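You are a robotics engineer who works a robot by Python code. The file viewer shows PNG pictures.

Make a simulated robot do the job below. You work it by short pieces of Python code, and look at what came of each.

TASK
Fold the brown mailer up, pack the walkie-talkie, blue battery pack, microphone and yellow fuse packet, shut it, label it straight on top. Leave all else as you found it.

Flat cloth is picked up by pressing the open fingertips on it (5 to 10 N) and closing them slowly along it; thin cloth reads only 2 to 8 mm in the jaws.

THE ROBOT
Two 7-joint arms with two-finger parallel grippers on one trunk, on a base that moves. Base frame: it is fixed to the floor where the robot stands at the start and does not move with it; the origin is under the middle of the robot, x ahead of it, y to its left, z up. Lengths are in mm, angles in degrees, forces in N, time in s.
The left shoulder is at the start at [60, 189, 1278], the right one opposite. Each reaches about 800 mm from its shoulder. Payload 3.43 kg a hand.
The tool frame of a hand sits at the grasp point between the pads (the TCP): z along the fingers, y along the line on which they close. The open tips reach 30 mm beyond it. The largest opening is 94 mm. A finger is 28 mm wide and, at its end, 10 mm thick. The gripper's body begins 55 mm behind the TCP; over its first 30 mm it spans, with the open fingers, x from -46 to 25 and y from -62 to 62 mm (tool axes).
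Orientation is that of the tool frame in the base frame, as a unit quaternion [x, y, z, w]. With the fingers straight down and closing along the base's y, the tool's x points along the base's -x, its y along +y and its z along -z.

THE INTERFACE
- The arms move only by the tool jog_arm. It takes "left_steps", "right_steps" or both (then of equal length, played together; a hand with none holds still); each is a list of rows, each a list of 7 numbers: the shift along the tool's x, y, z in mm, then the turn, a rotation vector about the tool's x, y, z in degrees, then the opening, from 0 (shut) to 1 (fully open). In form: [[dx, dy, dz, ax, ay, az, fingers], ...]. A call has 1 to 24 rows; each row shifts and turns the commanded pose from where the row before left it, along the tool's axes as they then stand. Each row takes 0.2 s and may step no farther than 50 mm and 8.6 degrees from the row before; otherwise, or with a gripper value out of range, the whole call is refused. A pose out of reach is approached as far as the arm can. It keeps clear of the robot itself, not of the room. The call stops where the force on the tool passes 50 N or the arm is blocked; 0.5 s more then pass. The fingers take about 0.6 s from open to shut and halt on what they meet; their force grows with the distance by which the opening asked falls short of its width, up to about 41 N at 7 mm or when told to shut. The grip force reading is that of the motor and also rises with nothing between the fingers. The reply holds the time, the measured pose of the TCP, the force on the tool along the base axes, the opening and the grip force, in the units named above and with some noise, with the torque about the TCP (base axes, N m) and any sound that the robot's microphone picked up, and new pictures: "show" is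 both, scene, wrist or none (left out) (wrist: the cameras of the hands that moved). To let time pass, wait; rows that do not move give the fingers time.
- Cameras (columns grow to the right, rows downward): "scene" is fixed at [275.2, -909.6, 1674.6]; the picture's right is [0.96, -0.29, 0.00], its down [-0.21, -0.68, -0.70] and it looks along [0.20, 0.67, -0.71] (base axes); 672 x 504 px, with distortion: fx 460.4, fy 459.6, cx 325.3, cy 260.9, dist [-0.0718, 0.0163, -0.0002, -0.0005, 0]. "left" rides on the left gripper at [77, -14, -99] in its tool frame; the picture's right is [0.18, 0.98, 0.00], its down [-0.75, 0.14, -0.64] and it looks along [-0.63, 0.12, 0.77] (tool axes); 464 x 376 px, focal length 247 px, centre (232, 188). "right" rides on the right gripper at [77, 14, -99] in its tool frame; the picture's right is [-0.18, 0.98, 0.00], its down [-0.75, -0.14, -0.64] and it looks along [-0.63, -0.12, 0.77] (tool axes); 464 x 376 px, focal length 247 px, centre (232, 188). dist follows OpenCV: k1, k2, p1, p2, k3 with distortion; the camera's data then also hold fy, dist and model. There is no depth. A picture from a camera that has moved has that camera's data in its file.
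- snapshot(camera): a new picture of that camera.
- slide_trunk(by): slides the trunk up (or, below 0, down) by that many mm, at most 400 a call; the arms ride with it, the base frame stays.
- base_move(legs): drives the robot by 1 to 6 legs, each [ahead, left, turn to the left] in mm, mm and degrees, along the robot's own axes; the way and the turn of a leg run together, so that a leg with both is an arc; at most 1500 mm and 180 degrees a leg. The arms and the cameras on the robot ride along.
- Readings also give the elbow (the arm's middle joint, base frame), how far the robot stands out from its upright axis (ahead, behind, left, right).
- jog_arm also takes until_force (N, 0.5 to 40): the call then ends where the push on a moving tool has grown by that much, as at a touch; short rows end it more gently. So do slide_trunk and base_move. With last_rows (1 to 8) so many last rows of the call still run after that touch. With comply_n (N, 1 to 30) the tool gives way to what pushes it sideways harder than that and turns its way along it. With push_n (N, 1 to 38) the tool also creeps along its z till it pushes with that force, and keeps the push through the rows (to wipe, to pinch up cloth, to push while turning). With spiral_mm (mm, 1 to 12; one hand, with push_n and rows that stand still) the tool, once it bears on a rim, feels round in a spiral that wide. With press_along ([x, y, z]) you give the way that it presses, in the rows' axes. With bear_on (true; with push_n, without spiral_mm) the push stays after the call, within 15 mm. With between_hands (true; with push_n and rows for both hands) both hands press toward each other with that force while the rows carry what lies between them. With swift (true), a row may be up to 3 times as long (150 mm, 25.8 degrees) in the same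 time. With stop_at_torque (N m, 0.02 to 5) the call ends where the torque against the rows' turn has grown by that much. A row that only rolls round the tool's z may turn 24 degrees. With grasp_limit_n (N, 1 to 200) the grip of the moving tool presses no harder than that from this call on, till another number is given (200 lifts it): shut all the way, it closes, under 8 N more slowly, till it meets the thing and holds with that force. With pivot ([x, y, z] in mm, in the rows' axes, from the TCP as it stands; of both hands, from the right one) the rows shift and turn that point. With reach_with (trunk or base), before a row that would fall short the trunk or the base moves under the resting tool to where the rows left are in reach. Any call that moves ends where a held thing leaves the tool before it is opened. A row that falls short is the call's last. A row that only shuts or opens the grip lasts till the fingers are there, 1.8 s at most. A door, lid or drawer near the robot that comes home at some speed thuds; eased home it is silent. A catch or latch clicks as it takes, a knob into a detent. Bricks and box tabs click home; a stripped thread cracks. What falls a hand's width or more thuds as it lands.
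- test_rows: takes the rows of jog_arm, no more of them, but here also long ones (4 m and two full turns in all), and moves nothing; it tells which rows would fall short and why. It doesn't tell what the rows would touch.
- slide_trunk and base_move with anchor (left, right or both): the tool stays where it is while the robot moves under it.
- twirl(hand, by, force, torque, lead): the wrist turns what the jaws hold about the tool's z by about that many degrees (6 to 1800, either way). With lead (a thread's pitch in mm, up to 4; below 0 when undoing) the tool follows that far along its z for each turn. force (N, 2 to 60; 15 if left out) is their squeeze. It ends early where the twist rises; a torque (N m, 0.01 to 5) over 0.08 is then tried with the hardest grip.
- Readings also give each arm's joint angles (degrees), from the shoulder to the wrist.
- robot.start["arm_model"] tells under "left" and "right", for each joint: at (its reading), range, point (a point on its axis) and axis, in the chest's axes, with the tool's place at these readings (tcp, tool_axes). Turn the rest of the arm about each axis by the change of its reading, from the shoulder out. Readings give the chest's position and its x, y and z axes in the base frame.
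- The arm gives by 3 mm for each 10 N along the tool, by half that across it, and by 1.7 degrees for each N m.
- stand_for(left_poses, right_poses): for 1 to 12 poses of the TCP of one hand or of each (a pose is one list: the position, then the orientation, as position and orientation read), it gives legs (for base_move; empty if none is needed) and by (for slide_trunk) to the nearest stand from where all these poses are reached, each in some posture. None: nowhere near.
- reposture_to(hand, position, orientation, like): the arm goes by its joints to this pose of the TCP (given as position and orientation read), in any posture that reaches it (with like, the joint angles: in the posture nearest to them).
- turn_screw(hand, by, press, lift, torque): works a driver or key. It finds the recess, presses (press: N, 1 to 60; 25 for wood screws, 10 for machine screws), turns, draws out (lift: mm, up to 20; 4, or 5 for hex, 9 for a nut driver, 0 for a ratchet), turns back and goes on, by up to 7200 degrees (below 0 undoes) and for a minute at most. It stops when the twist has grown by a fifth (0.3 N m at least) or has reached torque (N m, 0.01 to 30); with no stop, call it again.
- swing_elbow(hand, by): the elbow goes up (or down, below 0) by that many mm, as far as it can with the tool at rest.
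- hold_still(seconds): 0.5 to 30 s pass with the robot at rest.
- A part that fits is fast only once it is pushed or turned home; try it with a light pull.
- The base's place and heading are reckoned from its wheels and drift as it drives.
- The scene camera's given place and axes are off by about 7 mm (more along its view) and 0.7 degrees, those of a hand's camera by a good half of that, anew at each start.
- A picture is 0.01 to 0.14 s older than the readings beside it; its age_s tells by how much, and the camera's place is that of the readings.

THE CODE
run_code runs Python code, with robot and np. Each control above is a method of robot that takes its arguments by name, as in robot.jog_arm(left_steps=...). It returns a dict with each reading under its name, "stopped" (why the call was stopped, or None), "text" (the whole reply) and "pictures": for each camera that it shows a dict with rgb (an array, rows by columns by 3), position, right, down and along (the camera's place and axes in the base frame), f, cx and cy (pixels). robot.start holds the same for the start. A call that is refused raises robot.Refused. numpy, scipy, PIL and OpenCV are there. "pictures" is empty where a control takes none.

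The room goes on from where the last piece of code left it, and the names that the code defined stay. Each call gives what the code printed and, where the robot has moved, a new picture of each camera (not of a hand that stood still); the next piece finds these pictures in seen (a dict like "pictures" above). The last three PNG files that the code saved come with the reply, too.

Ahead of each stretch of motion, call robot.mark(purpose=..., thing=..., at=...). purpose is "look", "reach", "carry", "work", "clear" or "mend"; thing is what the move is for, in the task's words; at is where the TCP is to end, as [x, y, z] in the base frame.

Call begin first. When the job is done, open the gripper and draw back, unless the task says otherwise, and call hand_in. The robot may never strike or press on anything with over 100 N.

Request:
begin()

```text
The code runs in /workdir/runs/start0.
t: 0.0
left_position: [443.7, 260.3, 1105.6]
left_orientation: [0.0, 1.0, 0.0, -0.001]
left_contact_force: [-0.7, 0.1, -0.1]
left_ft_torque: [-0.03, 0.0, -0.01]
left_gripper_width: 93.7
left_finger_force: 0.0
left_joint angles: [10.7, 25.9, 17.3, 101.8, 0.0, 35.0, -10.7]
left_elbow: [260.2, 226.7, 1514.2]
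right_position: [328.8, -120.3, 1070.2]
right_orientation: [0.0, 1.0, 0.0, -0.001]
right_contact_force: [0.5, -0.3, 0.0]
right_ft_torque: [-0.02, -0.03, 0.02]
right_gripper_width: 94.0
right_finger_force: 0.1
right_joint angles: [-14.5, 14.7, 26.8, 123.2, 0.0, 15.2, 14.5]
right_elbow: [227.6, -145.1, 1527.1]
trunk travel left (down, up): [-850.0, 140.0]
robot x, y, heading: [-2.1, -1.2, 0.2]
stands out: [490.0, 230.0, 323.0, 268.0]
chest position: [1.7, 0.3, 1278.0]
chest axes: [[1.0, 0.0, -0.0015], [0.0, 1.0, -0.0004], [0.0015, 0.0004, 1.0]]
at 0 s; pictures: scene, right, left
```

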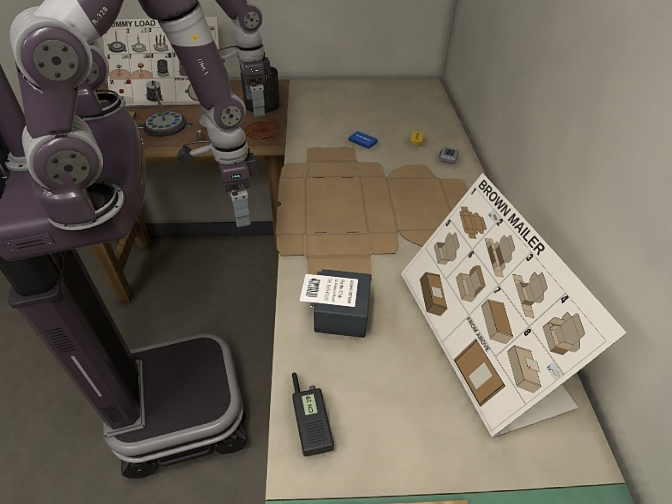

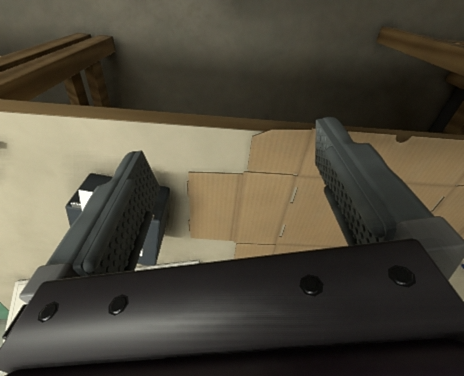

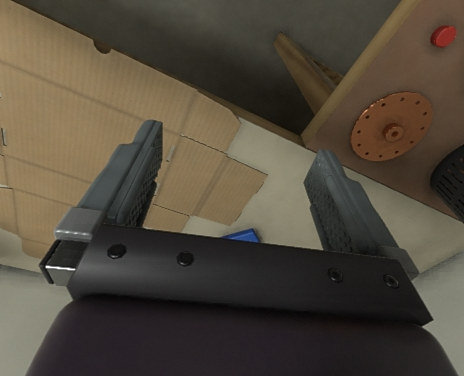

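```python
from PIL import Image
import cv2, json
print(robot.start.keys())
for k,v in robot.start.items():
    if k not in ('pictures','text'): print(k, v)
P=robot.start['pictures']
for c in P: print(c,{k:v for k,v in P[c].items() if k!='rgb'})
def crop(img,box,s,name):
    im=Image.fromarray(img).crop(box)
    im=im.resize((im.width*s,im.height*s),Image.LANCZOS); im.save(name)
crop(P['scene']['rgb'],(390,160,640,450),4,'poster.png')
crop(P['scene']['rgb'],(260,110,490,290),5,'box.png')
crop(P['scene']['rgb'],(260,250,420,470),4,'label.png')
```

```text
dict_keys(['stopped', 'text', 't', 'left_position', 'left_orientation', 'left_contact_force', 'left_ft_torque', 'left_gripper_width', 'left_finger_force', 'left_joint angles', 'left_elbow', 'right_position', 'right_orientation', 'right_contact_force', 'right_ft_torque', 'right_gripper_width', 'right_finger_force', 'right_joint angles', 'right_elbow', 'trunk travel left (down, up)', 'robot x, y, heading', 'stands out', 'chest position', 'chest axes', 'pictures', 'arm_model'])
stopped None
t 0.0
left_position [443.7, 260.3, 1105.6]
left_orientation [0.0, 1.0, 0.0, -0.001]
left_contact_force [-0.7, 0.1, -0.1]
left_ft_torque [-0.03, 0.0, -0.01]
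left_gripper_width 93.7
left_finger_force 0.0
left_joint angles [10.7, 25.9, 17.3, 101.8, 0.0, 35.0, -10.7]
left_elbow [260.2, 226.7, 1514.2]
right_position [328.8, -120.3, 1070.2]
right_orientation [0.0, 1.0, 0.0, -0.001]
right_contact_force [0.5, -0.3, 0.0]
right_ft_torque [-0.02, -0.03, 0.02]
right_gripper_width 94.0
right_finger_force 0.1
right_joint angles [-14.5, 14.7, 26.8, 123.2, 0.0, 15.2, 14.5]
right_elbow [227.6, -145.1, 1527.1]
trunk travel left (down, up) [-850.0, 140.0]
robot x, y, heading [-2.1, -1.2, 0.2]
stands out [490.0, 230.0, 323.0, 268.0]
chest position [1.7, 0.3, 1278.0]
chest axes [[1.0, 0.0, -0.0015], [0.0, 1.0, -0.0004], [0.0015, 0.0004, 1.0]]
arm_model {'left': {'at': [10.65, 25.87, 17.27, 101.83, 0.01, 34.99, -10.66], 'range': [[-129.0, 129.0], [-18.0, 155.0], [-26.0, 95.0], [2.0, 147.0], [-164.0, 164.0], [-115.0, 55.0], [-172.0, 172.0]], 'point': [[58.2, 188.3, -99.4], [58.1, 188.3, 0.6], [126.0, 201.0, 143.5], [257.4, 225.7, 235.8], [334.2, 240.2, 185.0], [438.1, 259.8, 34.5], [438.3, 259.8, -35.5]], 'axis': [[-0.0015, -0.0004, 1.0], [-0.1848, 0.9828, 0.0001], [-0.1848, 0.9828, 0.0001], [-0.1848, 0.9828, 0.0001], [-0.5651, -0.1064, 0.8181], [-0.1849, 0.9827, 0.0001], [-0.0019, -0.0004, 1.0]], 'slides': [False, False, False, False, False, False, False], 'tcp': [438.5, 259.9, -170.5], 'tool_axes': [[-1.0, 0.0, -0.0019], [0.0, 1.0, 0.0004], [0.0019, 0.0004, -1.0]]}, 'right': {'at': [-14.47, 14.71, 26.82, 123.22, -0.03, 15.23, 14.49], 'range': [[-129.0, 129.0], [-18.0, 155.0], [-26.0, 95.0], [2.0, 147.0], [-164.0, 164.0], [-115.0, 55.0], [-172.0, 172.0]], 'point': [[58.2, -189.3, -99.6], [58.1, -189.4, 0.4], [96.9, -179.4, 154.0], [223.8, -146.6, 250.1], [278.3, -132.5, 175.8], [325.5, -120.4, -1.6], [325.6, -120.4, -71.6]], 'axis': [[0.0015, 0.0004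, -1.0], [-0.2498, 0.9683, 0.0], [-0.2498, 0.9683, 0.0], [-0.2498, 0.9683, 0.0], [0.2562, 0.0661, -0.9644], [-0.2503, 0.9682, -0.0001], [0.0019, 0.0004, -1.0]], 'slides': [False, False, False, False, False, False, False], 'tcp': [325.8, -120.3, -206.6], 'tool_axes': [[-1.0, 0.0, -0.0019], [0.0, 1.0, 0.0004], [0.0019, 0.0004, -1.0]]}}
scene {'position': array([ 275.2, -909.6, 1674.6]), 'right': array([ 0.9568, -0.2909,  0.    ]), 'down': array([-0.2069, -0.6807, -0.7027]), 'along': array([ 0.2044,  0.6723, -0.7115]), 'f': 460.4, 'cx': 325.3, 'cy': 260.9, 'fy': 459.6, 'dist': array([-0.0718,  0.0163, -0.0002, -0.0005,  0.    ]), 'model': 'radial', 'age_s': 0.132}
right {'position': array([ 250.3, -105.2, 1168.8]), 'right': array([ 1.847e-01,  9.828e-01, -3.000e-04]), 'down': array([ 0.754 , -0.1415,  0.6414]), 'along': array([ 0.6304, -0.1187, -0.7672]), 'f': 246.9, 'cx': 232.0, 'cy': 188.0, 'age_s': 0.129}
left {'position': array([ 363.3,  246.1, 1204.4]), 'right': array([-1.848e-01,  9.828e-01,  1.000e-04]), 'down': array([0.7536, 0.1416, 0.642 ]), 'along': array([ 0.6309,  0.1187, -0.7667]), 'f': 246.9, 'cx': 232.0, 'cy': 188.0, 'age_s': 0.122}
at 0 s; pictures: poster.png, box.png, label.png
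```

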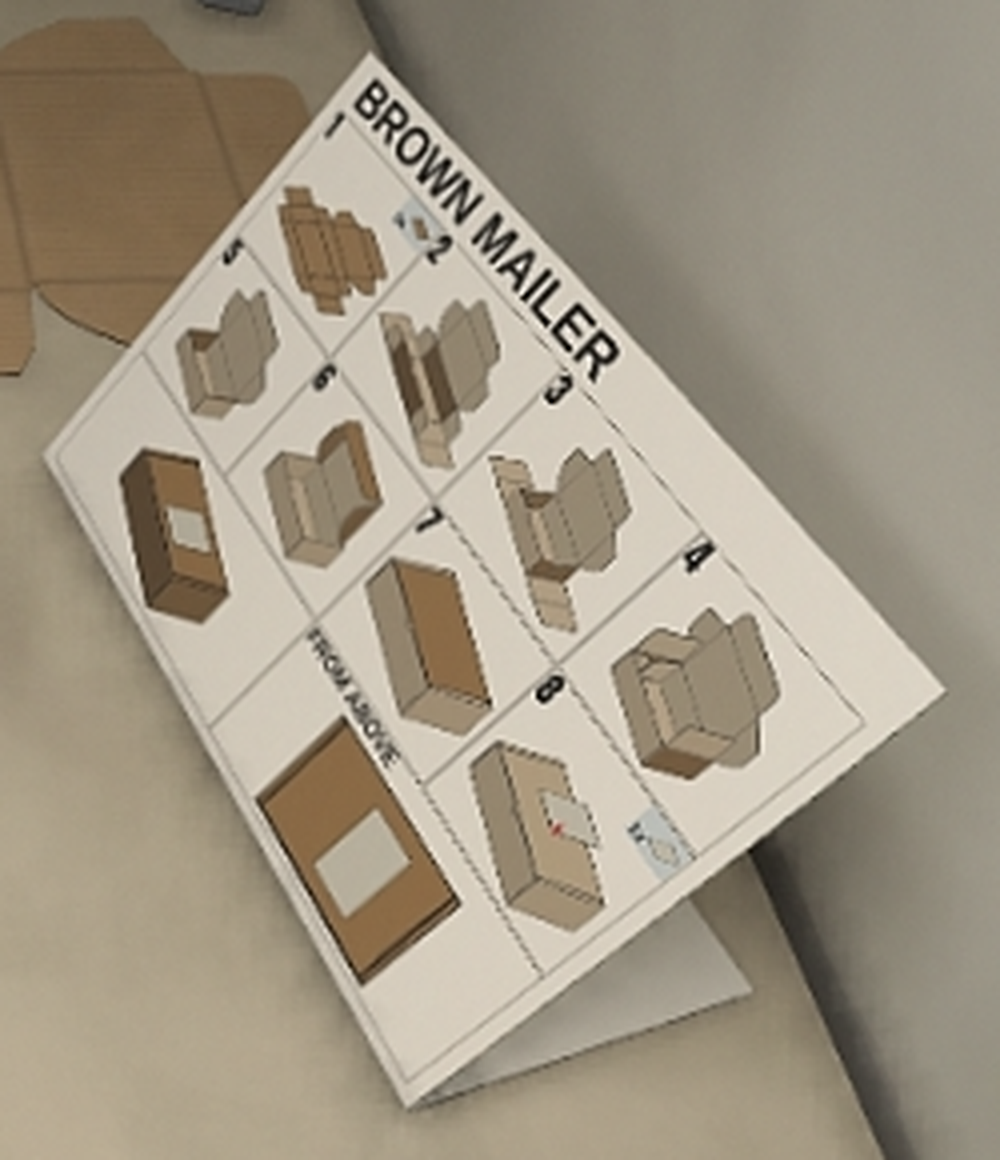

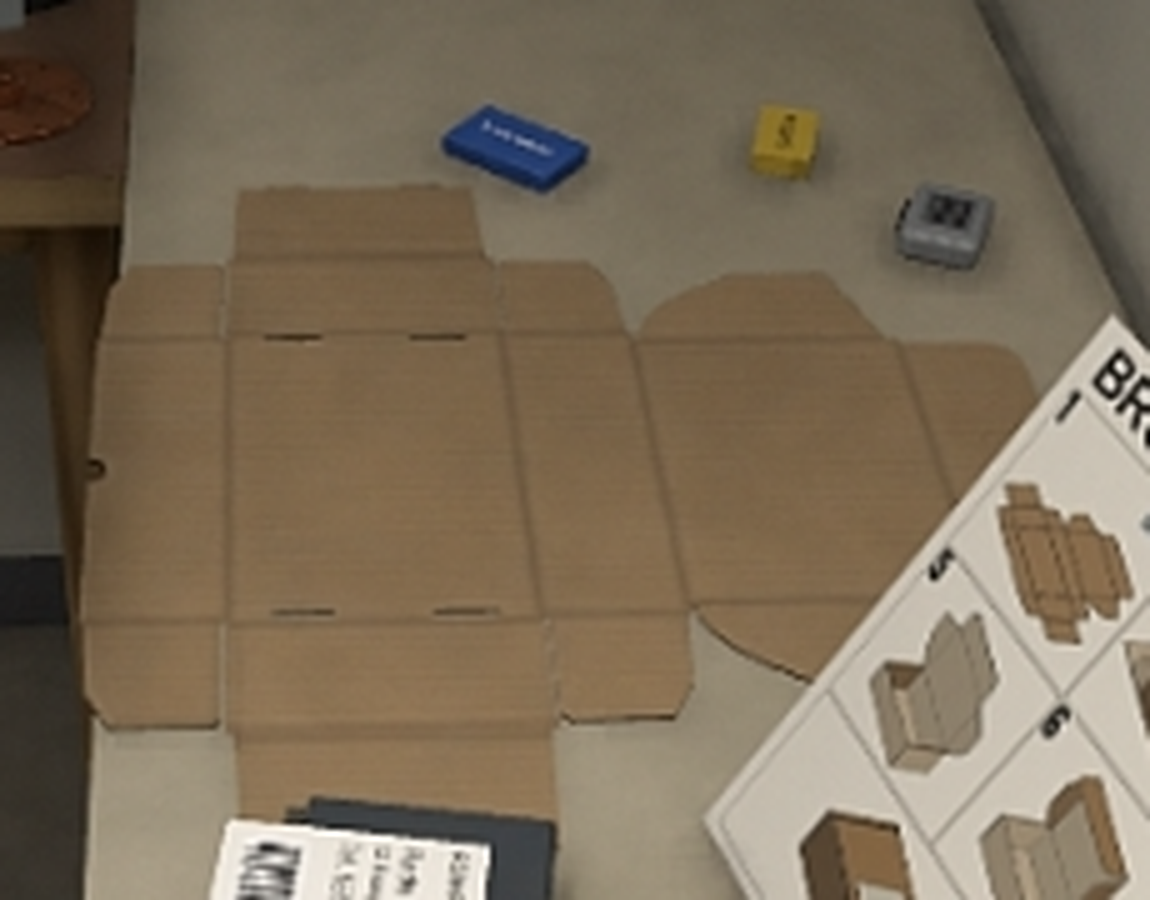

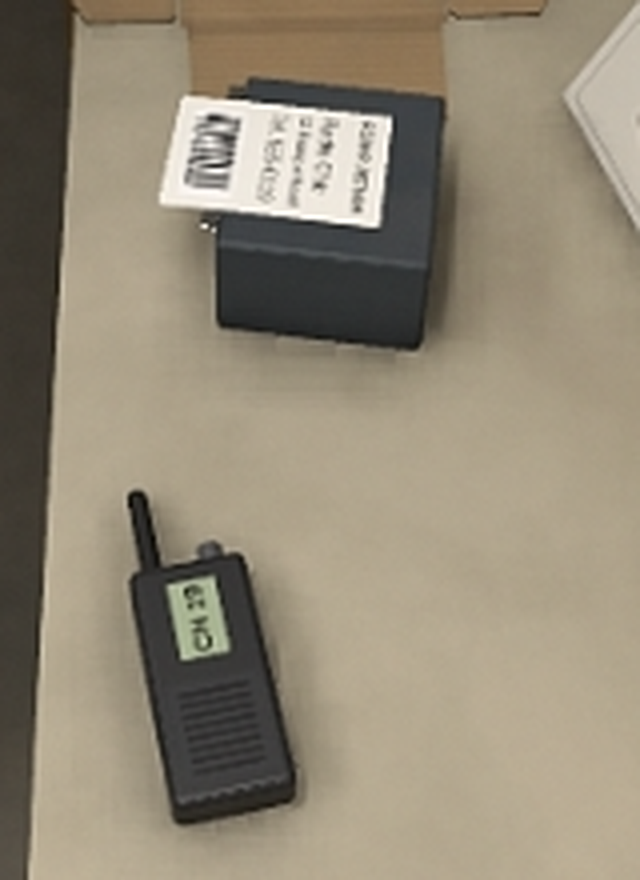

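```python
from scipy.spatial.transform import Rotation as Rot
def snap(cam,n=1):
    acc=None
    for i in range(n):
        r=robot.snapshot(camera=cam)
        p=r['pictures'][cam]
        acc=p['rgb'].astype(float) if acc is None else acc+p['rgb']
    p=dict(p); p['rgb']=np.clip(acc/n+0.5,0,255).astype(np.uint8)
    return p
def ray(p,u,v):
    fy=p.get('fy',p['f'])
    if 'dist' in p:
        K=np.array([[p['f'],0,p['cx']],[0,fy,p['cy']],[0,0,1.]])
        x,y=cv2.undistortPoints(np.array([[[u,v]]],float),K,np.array(p['dist'],float))[0,0]
    else: x,y=(u-p['cx'])/p['f'],(v-p['cy'])/fy
    d=x*np.array(p['right'])+y*np.array(p['down'])+np.array(p['along'])
    return np.array(p['position'],float),d/np.linalg.norm(d)
def onz(p,u,v,z):
    o,d=ray(p,u,v); return o+d*(z-o[2])/d[2]
def proj(p,X):
    X=np.atleast_2d(np.array(X,float))-np.array(p['position'])
    x=X@np.array(p['right']);y=X@np.array(p['down']);z=X@np.array(p['along'])
    x=x/z;y=y/z
    if 'dist' in p:
        k1,k2,p1,p2,k3=p['dist']; r2=x*x+y*y; c=1+k1*r2+k2*r2**2+k3*r2**3
        x,y=x*c+2*p1*x*y+p2*(r2+2*x*x), y*c+p1*(r2+2*y*y)+2*p2*x*y
    return np.stack([p['f']*x+p['cx'],p.get('fy',p['f'])*y+p['cy']],1)
def tri(*obs):
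    A=np.zeros((3,3));b=np.zeros(3);rs=[]
    for p,u,v in obs:
        o,d=ray(p,u,v);M=np.eye(3)-np.outer(d,d);A+=M;b+=M@o;rs.append((o,d))
    X=np.linalg.solve(A,b)
    return X,[float(np.linalg.norm(np.cross(X-o,d))) for o,d in rs]
def cropg(img,box,s,name,step=10,pts=None):
    from PIL import ImageDraw
    im=Image.fromarray(img).crop(box)
    im=im.resize((im.width*s,im.height*s),Image.BICUBIC)
    d=ImageDraw.Draw(im)
    if step:
      for u in range((box[0]//step+1)*step,box[2],step):
        x=(u-box[0]+.5)*s; d.line([(x,0),(x,8)],fill=(255,255,0)); d.text((x-8,9),str(u),fill=(255,255,0))
      for v in range((box[1]//step+1)*step,box[3],step):
        y=(v-box[1]+.5)*s; d.line([(0,y),(8,y)],fill=(255,255,0)); d.text((9,y-5),str(v),fill=(255,255,0))
    if pts is not None:
        for u,v in pts:
            x=(u-box[0]+.5)*s;y=(v-box[1]+.5)*s
            d.ellipse([x-3,y-3,x+3,y+3],outline=(255,0,0))
    im.save(name)
S0=snap('scene',8);L0=snap('left',6);R0=snap('right',6)
cropg(S0['rgb'],(265,120,485,290),6,'s.png')
cropg(L0['rgb'],(0,0,300,270),4,'l.png',20)
cropg(R0['rgb'],(40,100,464,290),3,'r.png',20)
```

```text
at 0 s; pictures: s.png, l.png, r.png
```

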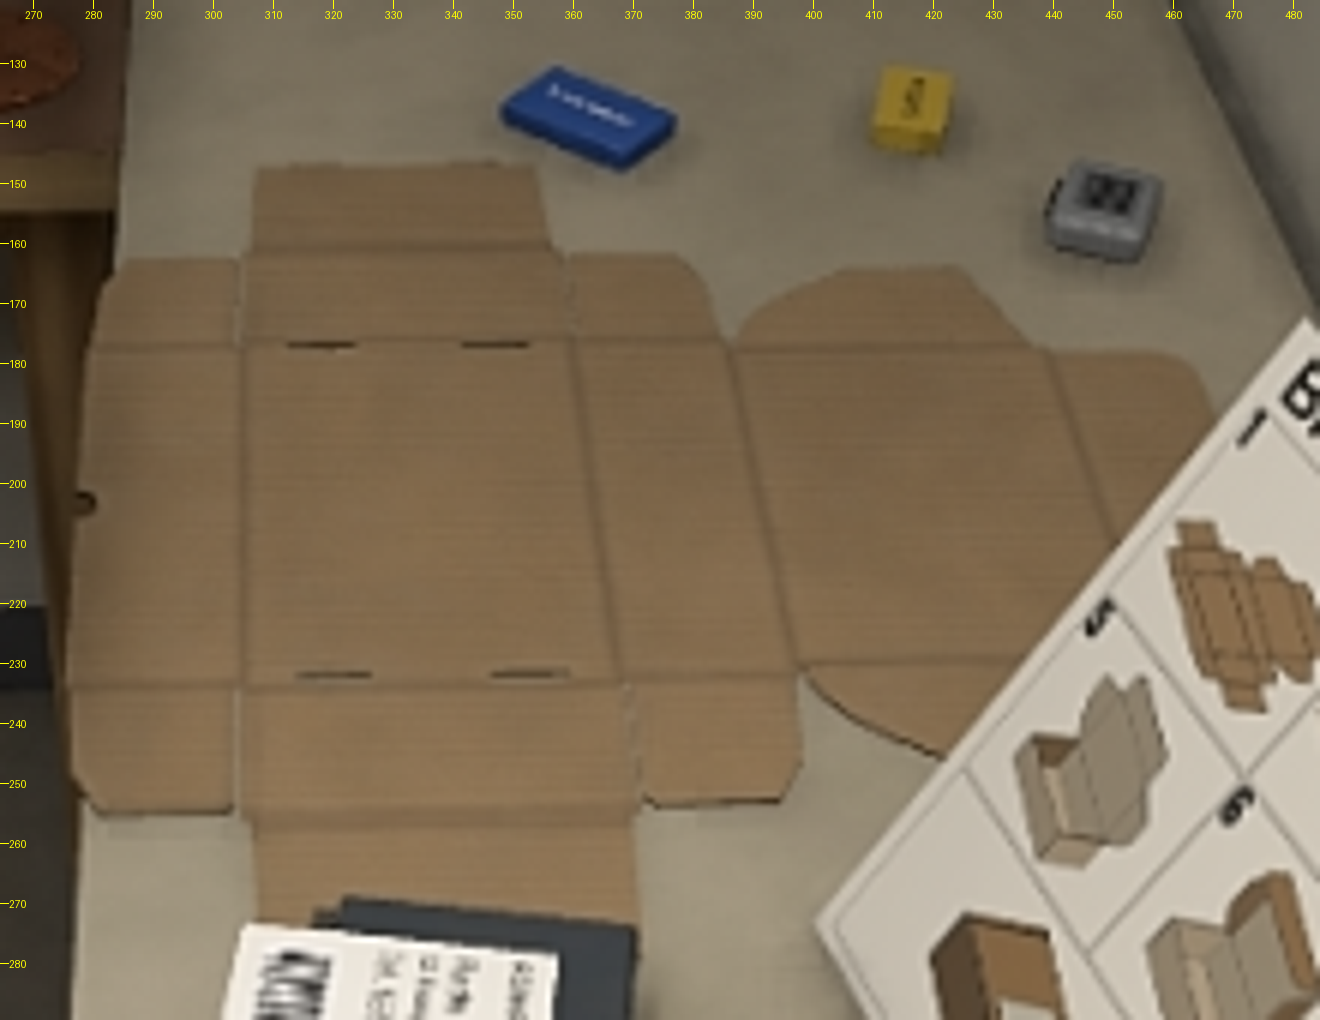

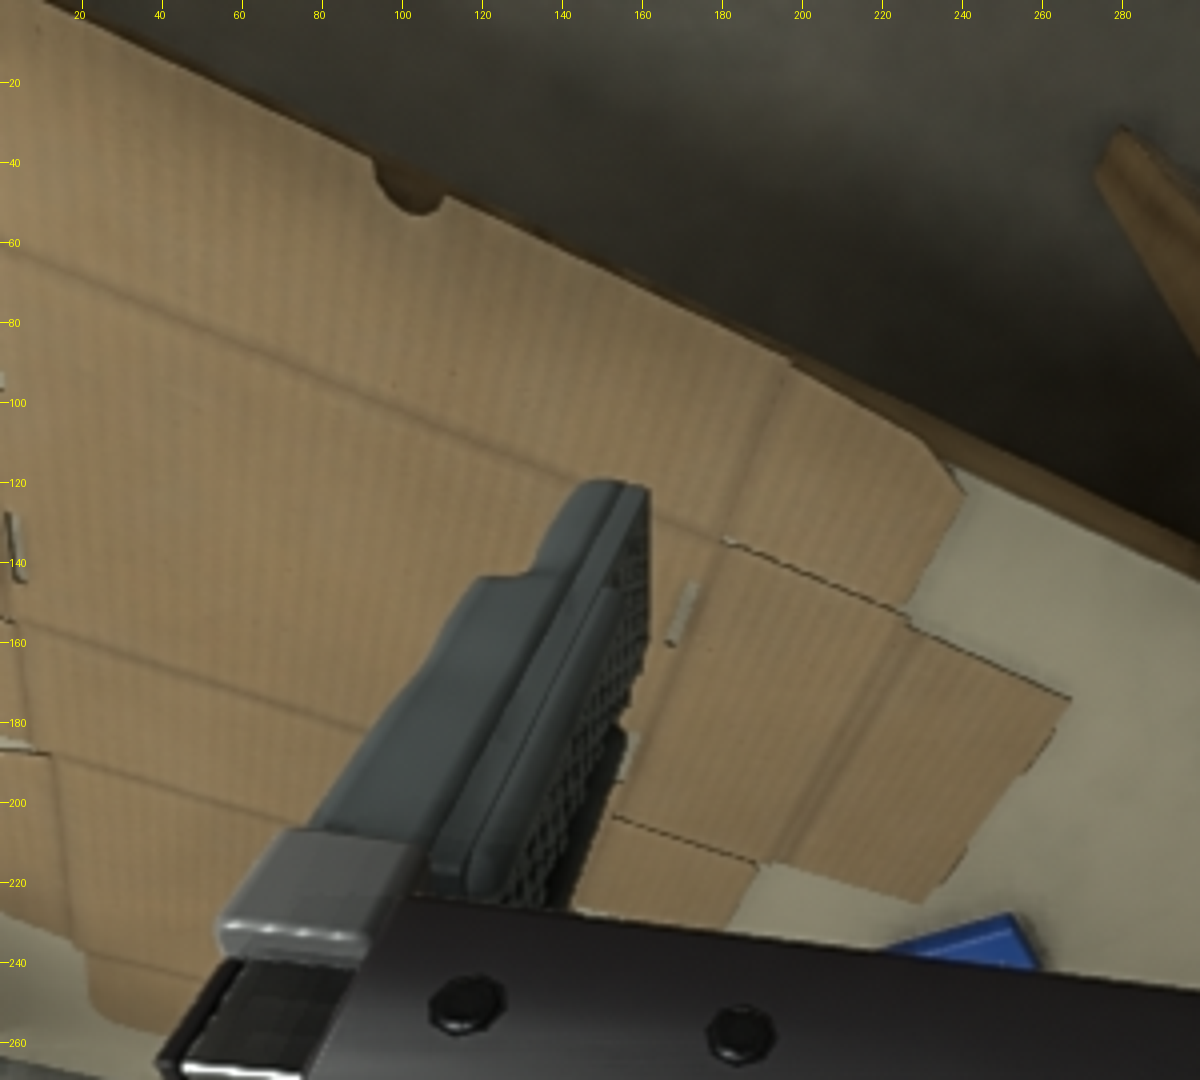

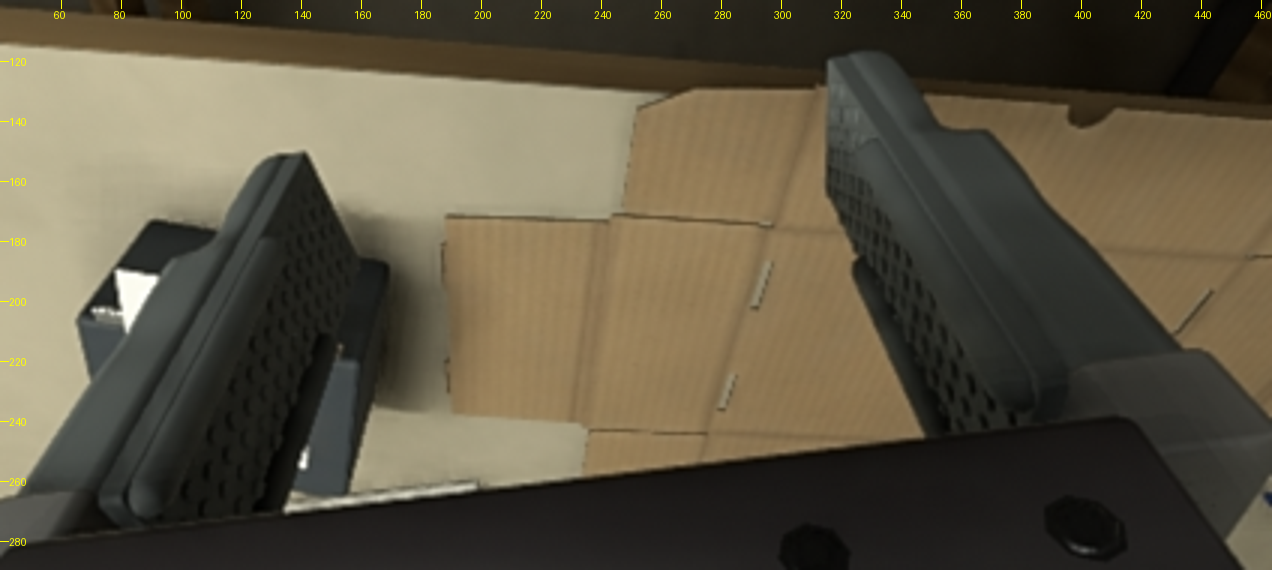

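```python
def s_(x,y): return (S0,x/6+265-.5,y/6+120-.5)
def l_(x,y): return (L0,x/4-.5,y/4-.5)
def r_(x,y): return (R0,x/3+40-.5,y/3+100-.5)
np.set_printoptions(precision=1,suppress=True,linewidth=150)
F={'notch':[s_(96,503),l_(415,215),r_(1088,127)],
'FL':[s_(241,347),l_(724,540),r_(1253,256)],
'FR':[s_(240,688),r_(771,224)],
'BR':[s_(626,683),r_(706,433)],
'BL':[s_(571,338),l_(613,817)],
'farLf':[s_(256,168),l_(1071,698)],
'farLb':[s_(538,166),l_(922,904)],
'slotLf0':[s_(288,345),l_(692,583)],
'slotLf1':[s_(355,345),l_(671,645),],
'slotRf0':[s_(297,675),r_(769,262)],
'slotRf1':[s_(370,675),r_(755,308)],
'slotRb0':[s_(491,674),r_(733,375)],
'slotRb1':[s_(568,674),r_(721,410)],
}
for k,o in F.items():
    X,e=tri(*o); print(k,X,np.round(e,1))
    if len(o)==3:
        print('   LR',tri(o[1],o[2]),'SL',tri(o[0],o[1]),'SR',tri(o[0],o[2]))
```

```text
notch [457.  100.6 868.2] [6.6 3.8 7.5]
   LR (array([463.2,  99.3, 858.9]), [2.2186345509712933, 2.218634550971321]) SL (array([454.9, 105.5, 870.4]), [2.7538562765247163, 2.7538562765246506]) SR (array([447.5,  81.8, 887.1]), [1.3133035654150336, 1.3133035654152954])
FL [551.3 200.3 870.8] [3.9 3.  6.1]
   LR (array([556.9, 200.9, 863.6]), [2.9551528295568392, 2.955152829556722]) SL (array([548.9, 203.2, 872.4]), [0.09575893535230869, 0.0957589353522656]) SR (array([544.3, 185.7, 882.4]), [2.332425756728549, 2.3324257567285036])
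FR [479.4 -52.4 880.9] [0.9 0.9]
BR [639.9 -95.5 878.8] [0.9 0.9]
BL [706.2 160.2 871.8] [3.2 3.2]
farLf [594.6 348.9 879.1] [3.1 3.1]
farLb [742.2 313.9 871.9] [5.4 5.4]
slotLf0 [569.3 192.7 875.4] [1.5 1.5]
slotLf1 [601.4 185.1 873.4] [2. 2.]
slotRf0 [504.1 -53.5 881.7] [1.9 1.9]
slotRf1 [534.7 -61.7 881.3] [1.4 1.4]
slotRb0 [584.9 -76.2 881.7] [1. 1.]
slotRb1 [617.  -84.8 880.5] [1.1 1.1]
at 0 s; pictures: none, as the robot has not moved
```

```python
from scipy.optimize import least_squares
def adj(p,d):
    q=dict(p); Rm=np.array([p['right'],p['down'],p['along']]).T
    U,_,Vt=np.linalg.svd(Rm);Rm=U@Vt
    R2=Rm@Rot.from_rotvec(np.radians(d[3:6])).as_matrix()
    q['position']=np.array(p['position'])+Rm@d[:3]
    q['right'],q['down'],q['along']=R2.T
    return q
names=list(F.keys())
def model(m):
    cx,cy,z,th,a,b,H,far,s0,s1,sv,nd,fa=m
    return {'notch':(-a-nd,0),'FL':(-a,b),'FR':(-a,-b),'BR':(a,-b),'BL':(a,b),'farLf':(-fa,b+far),'farLb':(fa,b+far),
     'slotLf0':(-s0,sv),'slotLf1':(-s1,sv),'slotRf0':(-s0,-sv),'slotRf1':(-s1,-sv),'slotRb0':(s1,-sv),'slotRb1':(s0,-sv)}
def W(m,uv):
    c,s=np.cos(np.radians(m[3])),np.sin(np.radians(m[3]))
    return np.array([m[0]+c*uv[0]-s*uv[1],m[1]+s*uv[0]+c*uv[1],m[2]])
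def res(x):
    m=x[:13]; cams={id(S0):adj(S0,x[13:19]),id(L0):adj(L0,x[19:25]),id(R0):adj(R0,x[25:31])}
    M=model(m); r=[]
    for k in names:
        for p,u,v in F[k]:
            r+=list((proj(cams[id(p)],W(m,M[k]))[0]-[u,v])/0.6)
    r+=list(x[13:19]/[4,4,7,.45,.45,.45])+list(x[19:25]/[2.5,2.5,3,.3,.3,.3])+list(x[25:31]/[2.5,2.5,3,.3,.3,.3])
    r.append((m[6]-75)/10)
    return np.array(r)
x0=np.r_[[594,53,872,-16,81,131,75,155,58,25,128,62,77],np.zeros(18)]
sol=least_squares(res,x0); x=sol.x
np.set_printoptions(precision=2)
print(x[:13]);print(x[13:19],x[19:25],x[25:31]); print(np.sqrt(np.mean(sol.fun**2)))
print('sd',np.sqrt(np.diag(np.linalg.inv(sol.jac.T@sol.jac)))[:13])
m0=x[:13].copy(); dS,dL,dR=x[13:19].copy(),x[19:25].copy(),x[25:31].copy()
Sa,La,Ra=adj(S0,dS),adj(L0,dL),adj(R0,dR)
def rect(p,m,z,ur=(-260,520),vr=(-330,330),s=1.6):
    us=np.arange(ur[1],ur[0],-1/s);vs=np.arange(vr[1],vr[0],-1/s)
    V,U=np.meshgrid(vs,us)
    c,s_=np.cos(np.radians(m[3])),np.sin(np.radians(m[3]))
    X=np.stack([m[0]+c*U-s_*V,m[1]+s_*U+c*V,np.full_like(U,z)],-1).reshape(-1,3)
    uv=proj(p,X).reshape(U.shape+(2,)).astype(np.float32)
    behind=((X-p['position'])@p['along']).reshape(U.shape)<=0
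    uv[behind]=-10
    im=cv2.remap(p['rgb'],uv[...,0],uv[...,1],cv2.INTER_CUBIC)
    from PIL import ImageDraw
    im=Image.fromarray(im);d=ImageDraw.Draw(im)
    st=50 if s<2.5 else 20
    for u in range(int(ur[0])//st*st+st,int(ur[1]),st):
        y=(ur[1]-u)*s; d.line([(0,y),(8,y)],fill=(255,255,0)); d.text((10,y-5),str(u),fill=(255,255,0))
        for v in range(int(vr[0])//st*st+st,int(vr[1]),st):
            xx=(vr[1]-v)*s; d.point([(xx,y),(xx+1,y),(xx-1,y),(xx,y+1),(xx,y-1)],fill=(0,255,255))
    for v in range(int(vr[0])//st*st+st,int(vr[1]),st):
        xx=(vr[1]-v)*s; d.line([(xx,0),(xx,8)],fill=(255,255,0)); d.text((xx-8,10),str(v),fill=(255,255,0))
    return im
rect(Sa,m0,m0[2],(-220,560),(-400,400),1.5).save('a.png')
rect(La,m0,m0[2],(-200,300),(-200,350),2).save('b.png')
rect(Ra,m0,m0[2],(-200,200),(-400,200),2).save('c.png')
```

```text
[605.03  52.78 860.72 -15.54  84.28 127.5   75.   163.52  59.85  26.9  122.58  66.35  76.95]
[ 0.48  2.17 -1.52 -0.45  0.42  0.  ] [-1.15  2.71 -9.74 -0.15 -0.14 -0.06] [ 2.65 -2.93  8.62  0.22  0.06 -0.02]
0.8112176344966907
sd [ 2.98  2.29  3.13  0.21  0.75  0.94 10.    1.6   0.72  0.65  0.9   0.89  0.96]
at 0 s; pictures: a.png, b.png, c.png
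```

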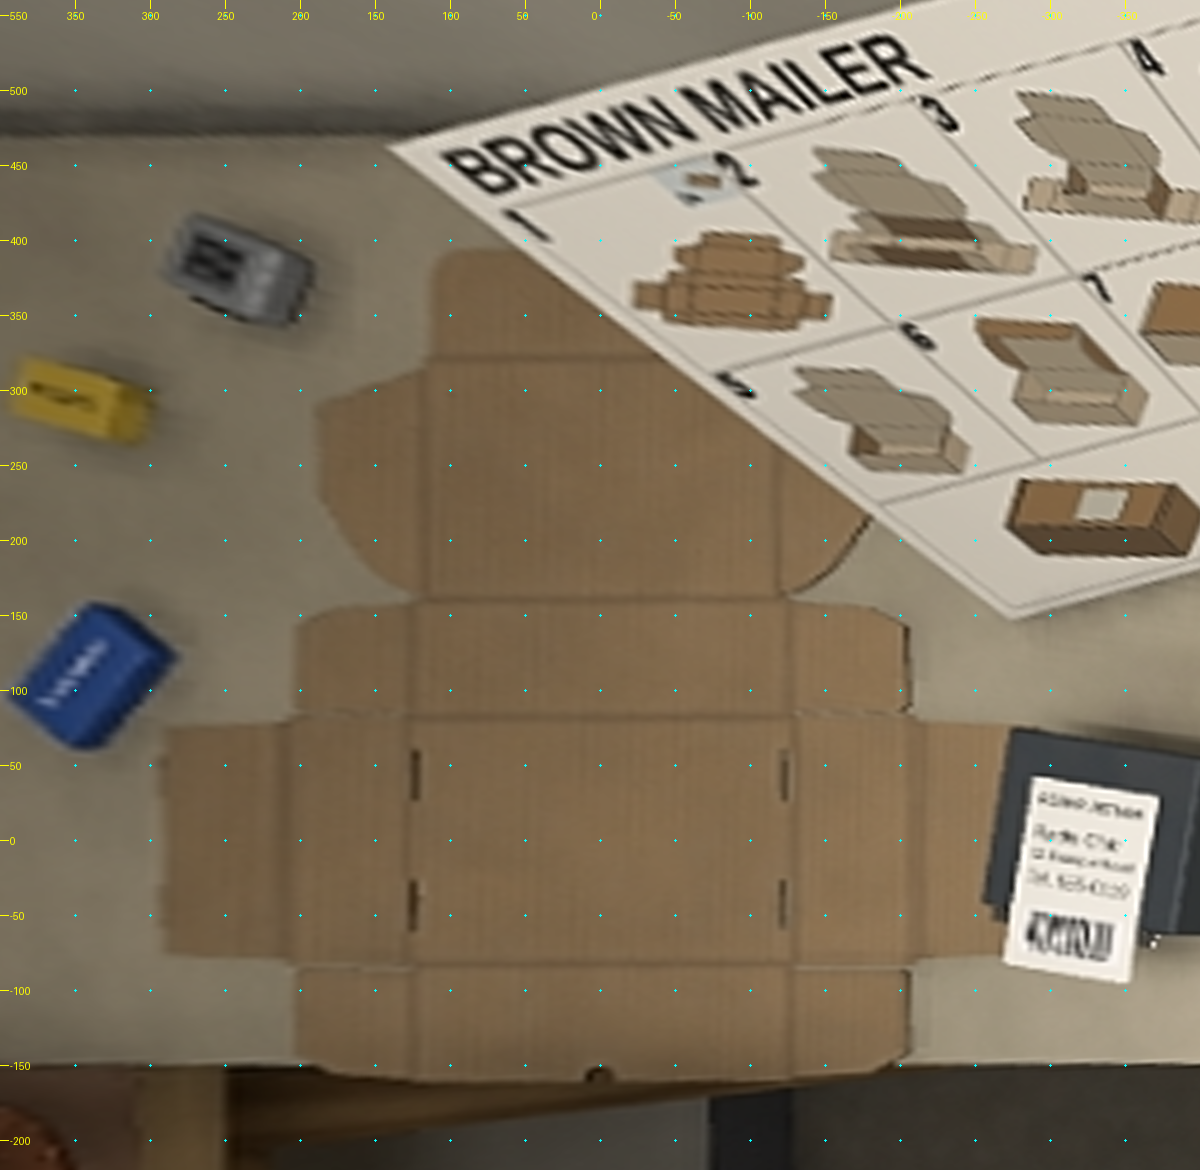

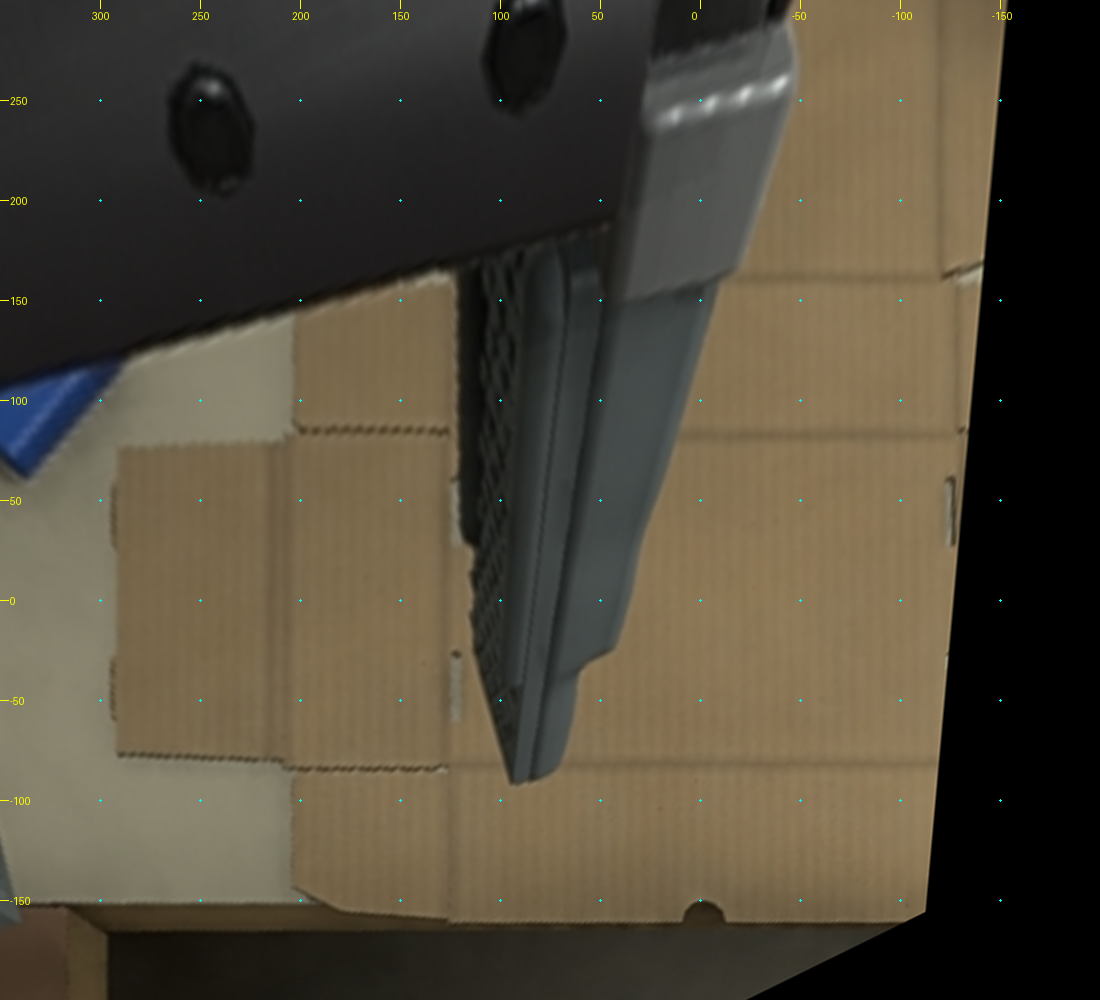

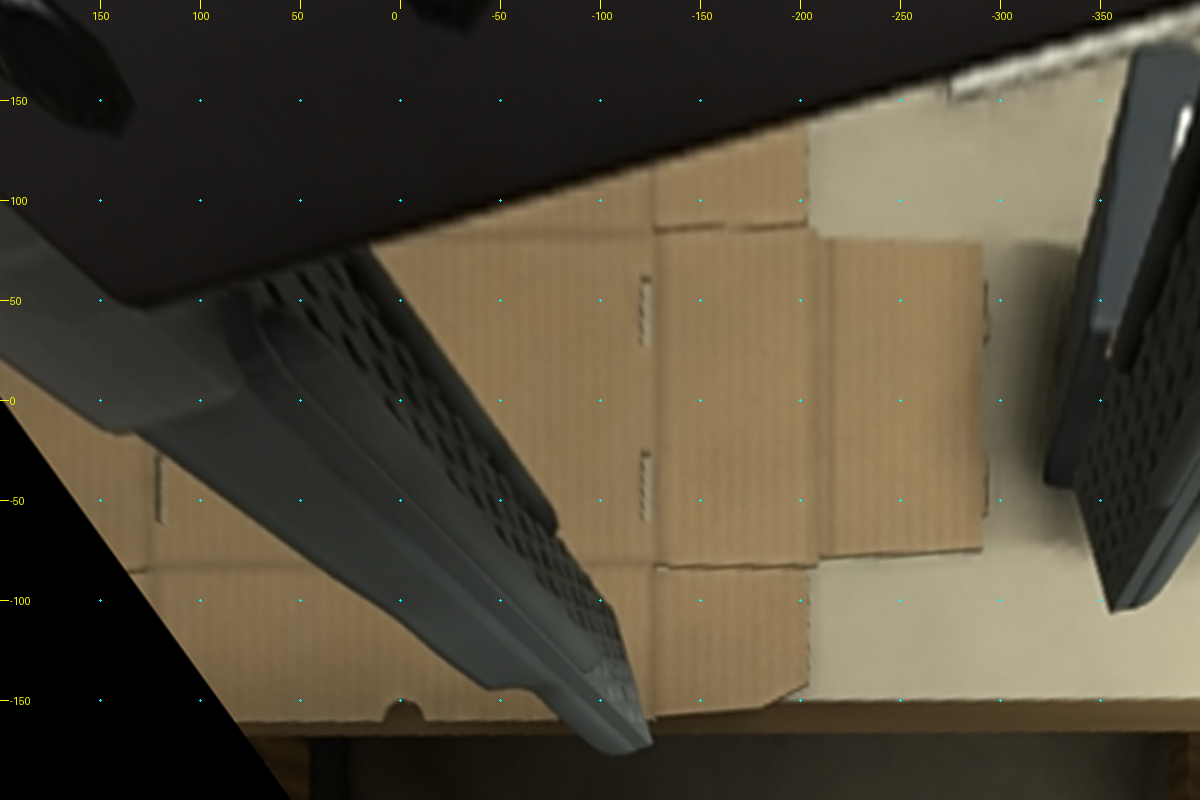

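```python
cropg(S0['rgb'],(170,20,310,240),5,'a.png')
# rectify poster
src=np.float32([[481.5,173],[626,332],[492,437],[401.5,273]])
Wd,Ht=1400,1000
M=cv2.getPerspectiveTransform(src,np.float32([[0,0],[Wd,0],[Wd,Ht],[0,Ht]]))
Image.fromarray(cv2.warpPerspective(S0['rgb'],M,(Wd,Ht),flags=cv2.INTER_CUBIC)).save('b.png')
cropg(S0['rgb'],(285,255,385,345),10,'c.png')
def toB(X,m=None):
    m=m0 if m is None else m
    c,s=np.cos(np.radians(m[3])),np.sin(np.radians(m[3])); d=np.array(X)-m[:3]
    return np.array([c*d[0]+s*d[1],-s*d[0]+c*d[1],d[2]])
bl=onz(Sa,401.5,273,m0[2]);br=onz(Sa,492,437,m0[2]); e=(br-bl)/np.linalg.norm(br-bl)
for uv,b in (((481.5,173),bl),((626,332),br)):
    o,d=ray(Sa,*uv); t=((b-o)@e)/(d@e); print(toB(b),toB(o+t*d))
print('walkie',toB(onz(Sa,313,422,m0[2]+35)))
```

```text
[ 150.28 -272.78    0.  ] [ 291.78 -235.35  263.01]
[ 259.05 -683.98    0.  ] [ 399.76 -646.76  268.88]
walkie [ -66.72 -659.48   35.  ]
at 0 s; pictures: a.png, b.png, c.png
```

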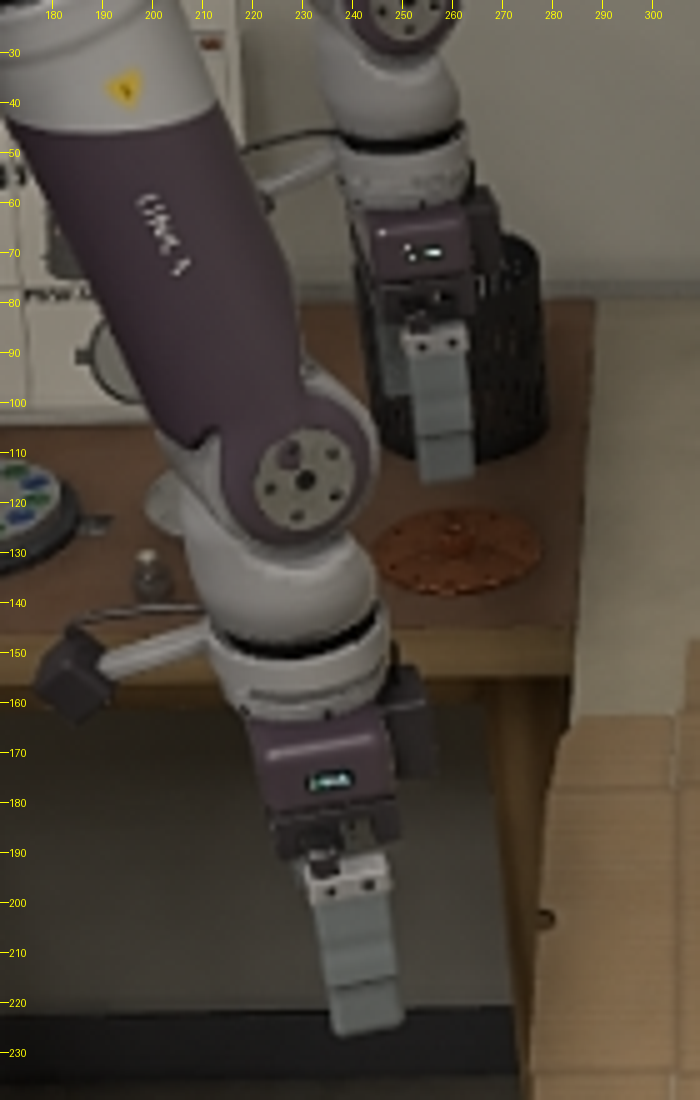

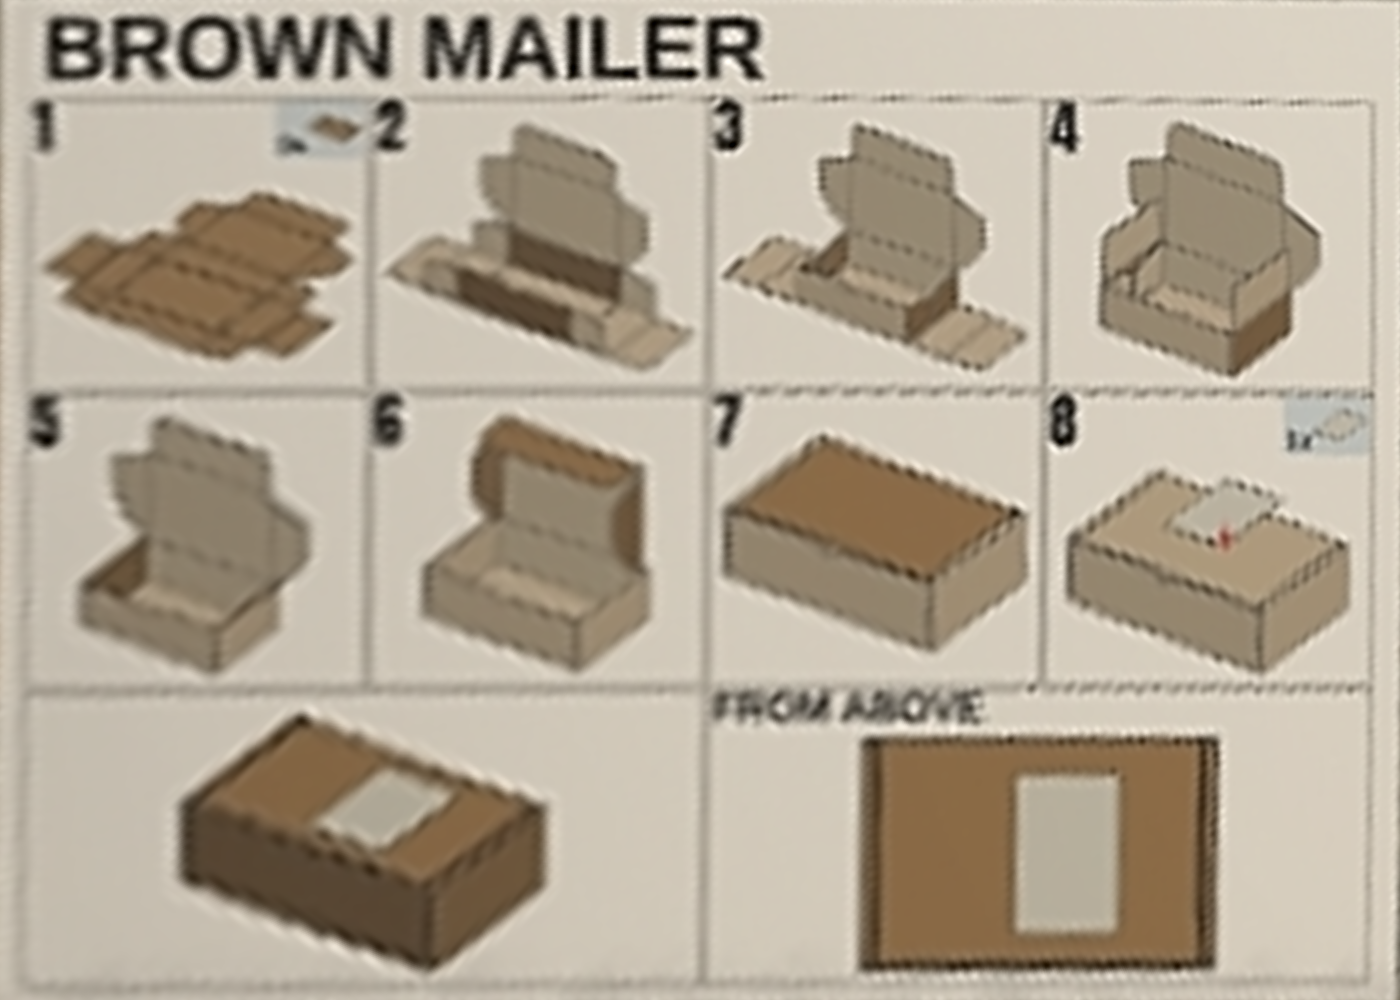

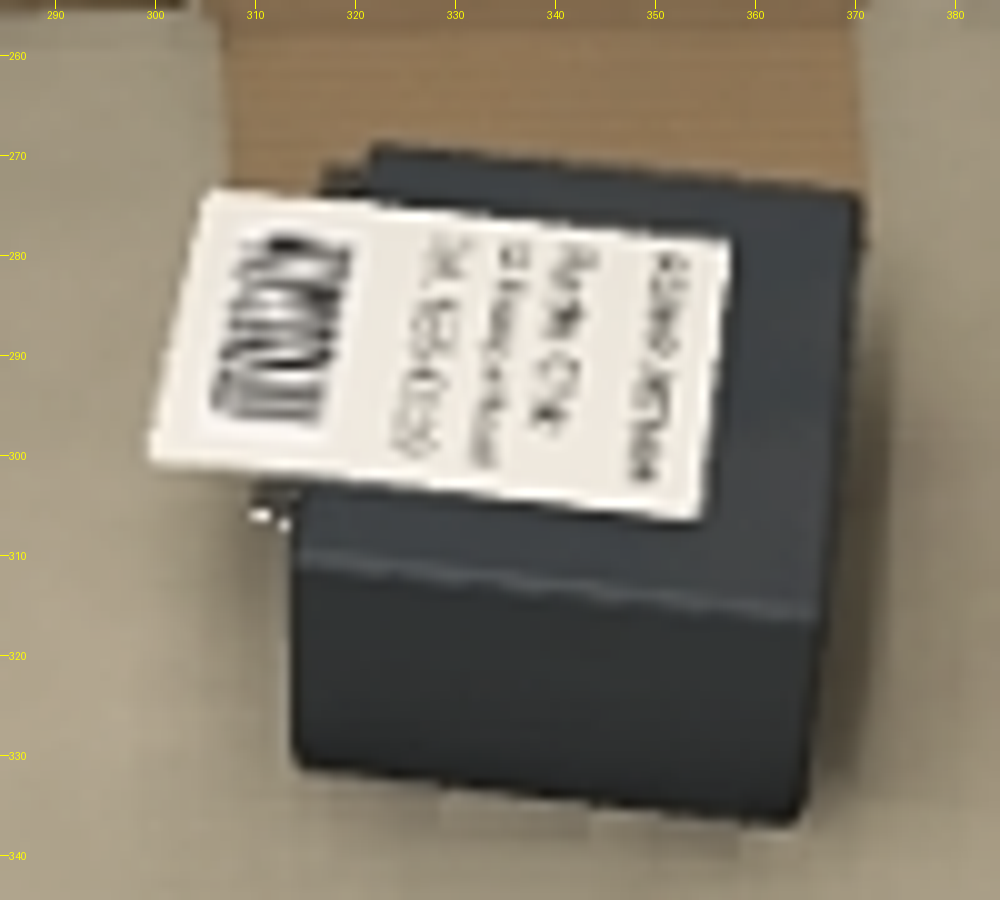

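```python
cropg(S0['rgb'],(0,60,300,490),3,'a.png',20)
cropg(L0['rgb'],(230,0,464,260),4,'b.png',20)
X,e=tri((Sa,261,129),(La,392,126)); print('disc',X,toB(X),e)
zt=X[2]-10
for n,uv in {'edge1':(283,145),'edge2':(140,157),'far':(288,80)}.items(): print(n,toB(onz(Sa,*uv,zt)))
print('Lcorner',toB(onz(La,303,137,zt)),toB(onz(La,400,5,zt)))
for n,uv in {'base FR':(240,425),'base FL':(225,338),'base mid':(243,400)}.items(): print(n,onz(Sa,*uv,200),onz(Sa,*uv,250))
print('robot',toB([0,0,0]))
```

```text
disc [488.14 523.3  853.96] [-238.68  422.     -6.76] [2.5707890887990246, 2.5707890887989353]
edge1 [-157.51  334.57  -16.76]
edge2 [-623.82  278.01  -16.76]
far [-155.57  839.82  -16.76]
Lcorner [-160.24  312.04  -16.76] [-356.11  309.39  -16.76]
base FR [ 207.35 -193.91  200.  ] [ 209.64 -218.27  250.  ]
base FL [214.07 170.84 200.  ] [216.13 134.1  250.  ]
base mid [ 233.66 -106.45  200.  ] [ 235.06 -133.78  250.  ]
robot [-568.77 -212.94 -860.72]
at 0 s; pictures: a.png, b.png
```

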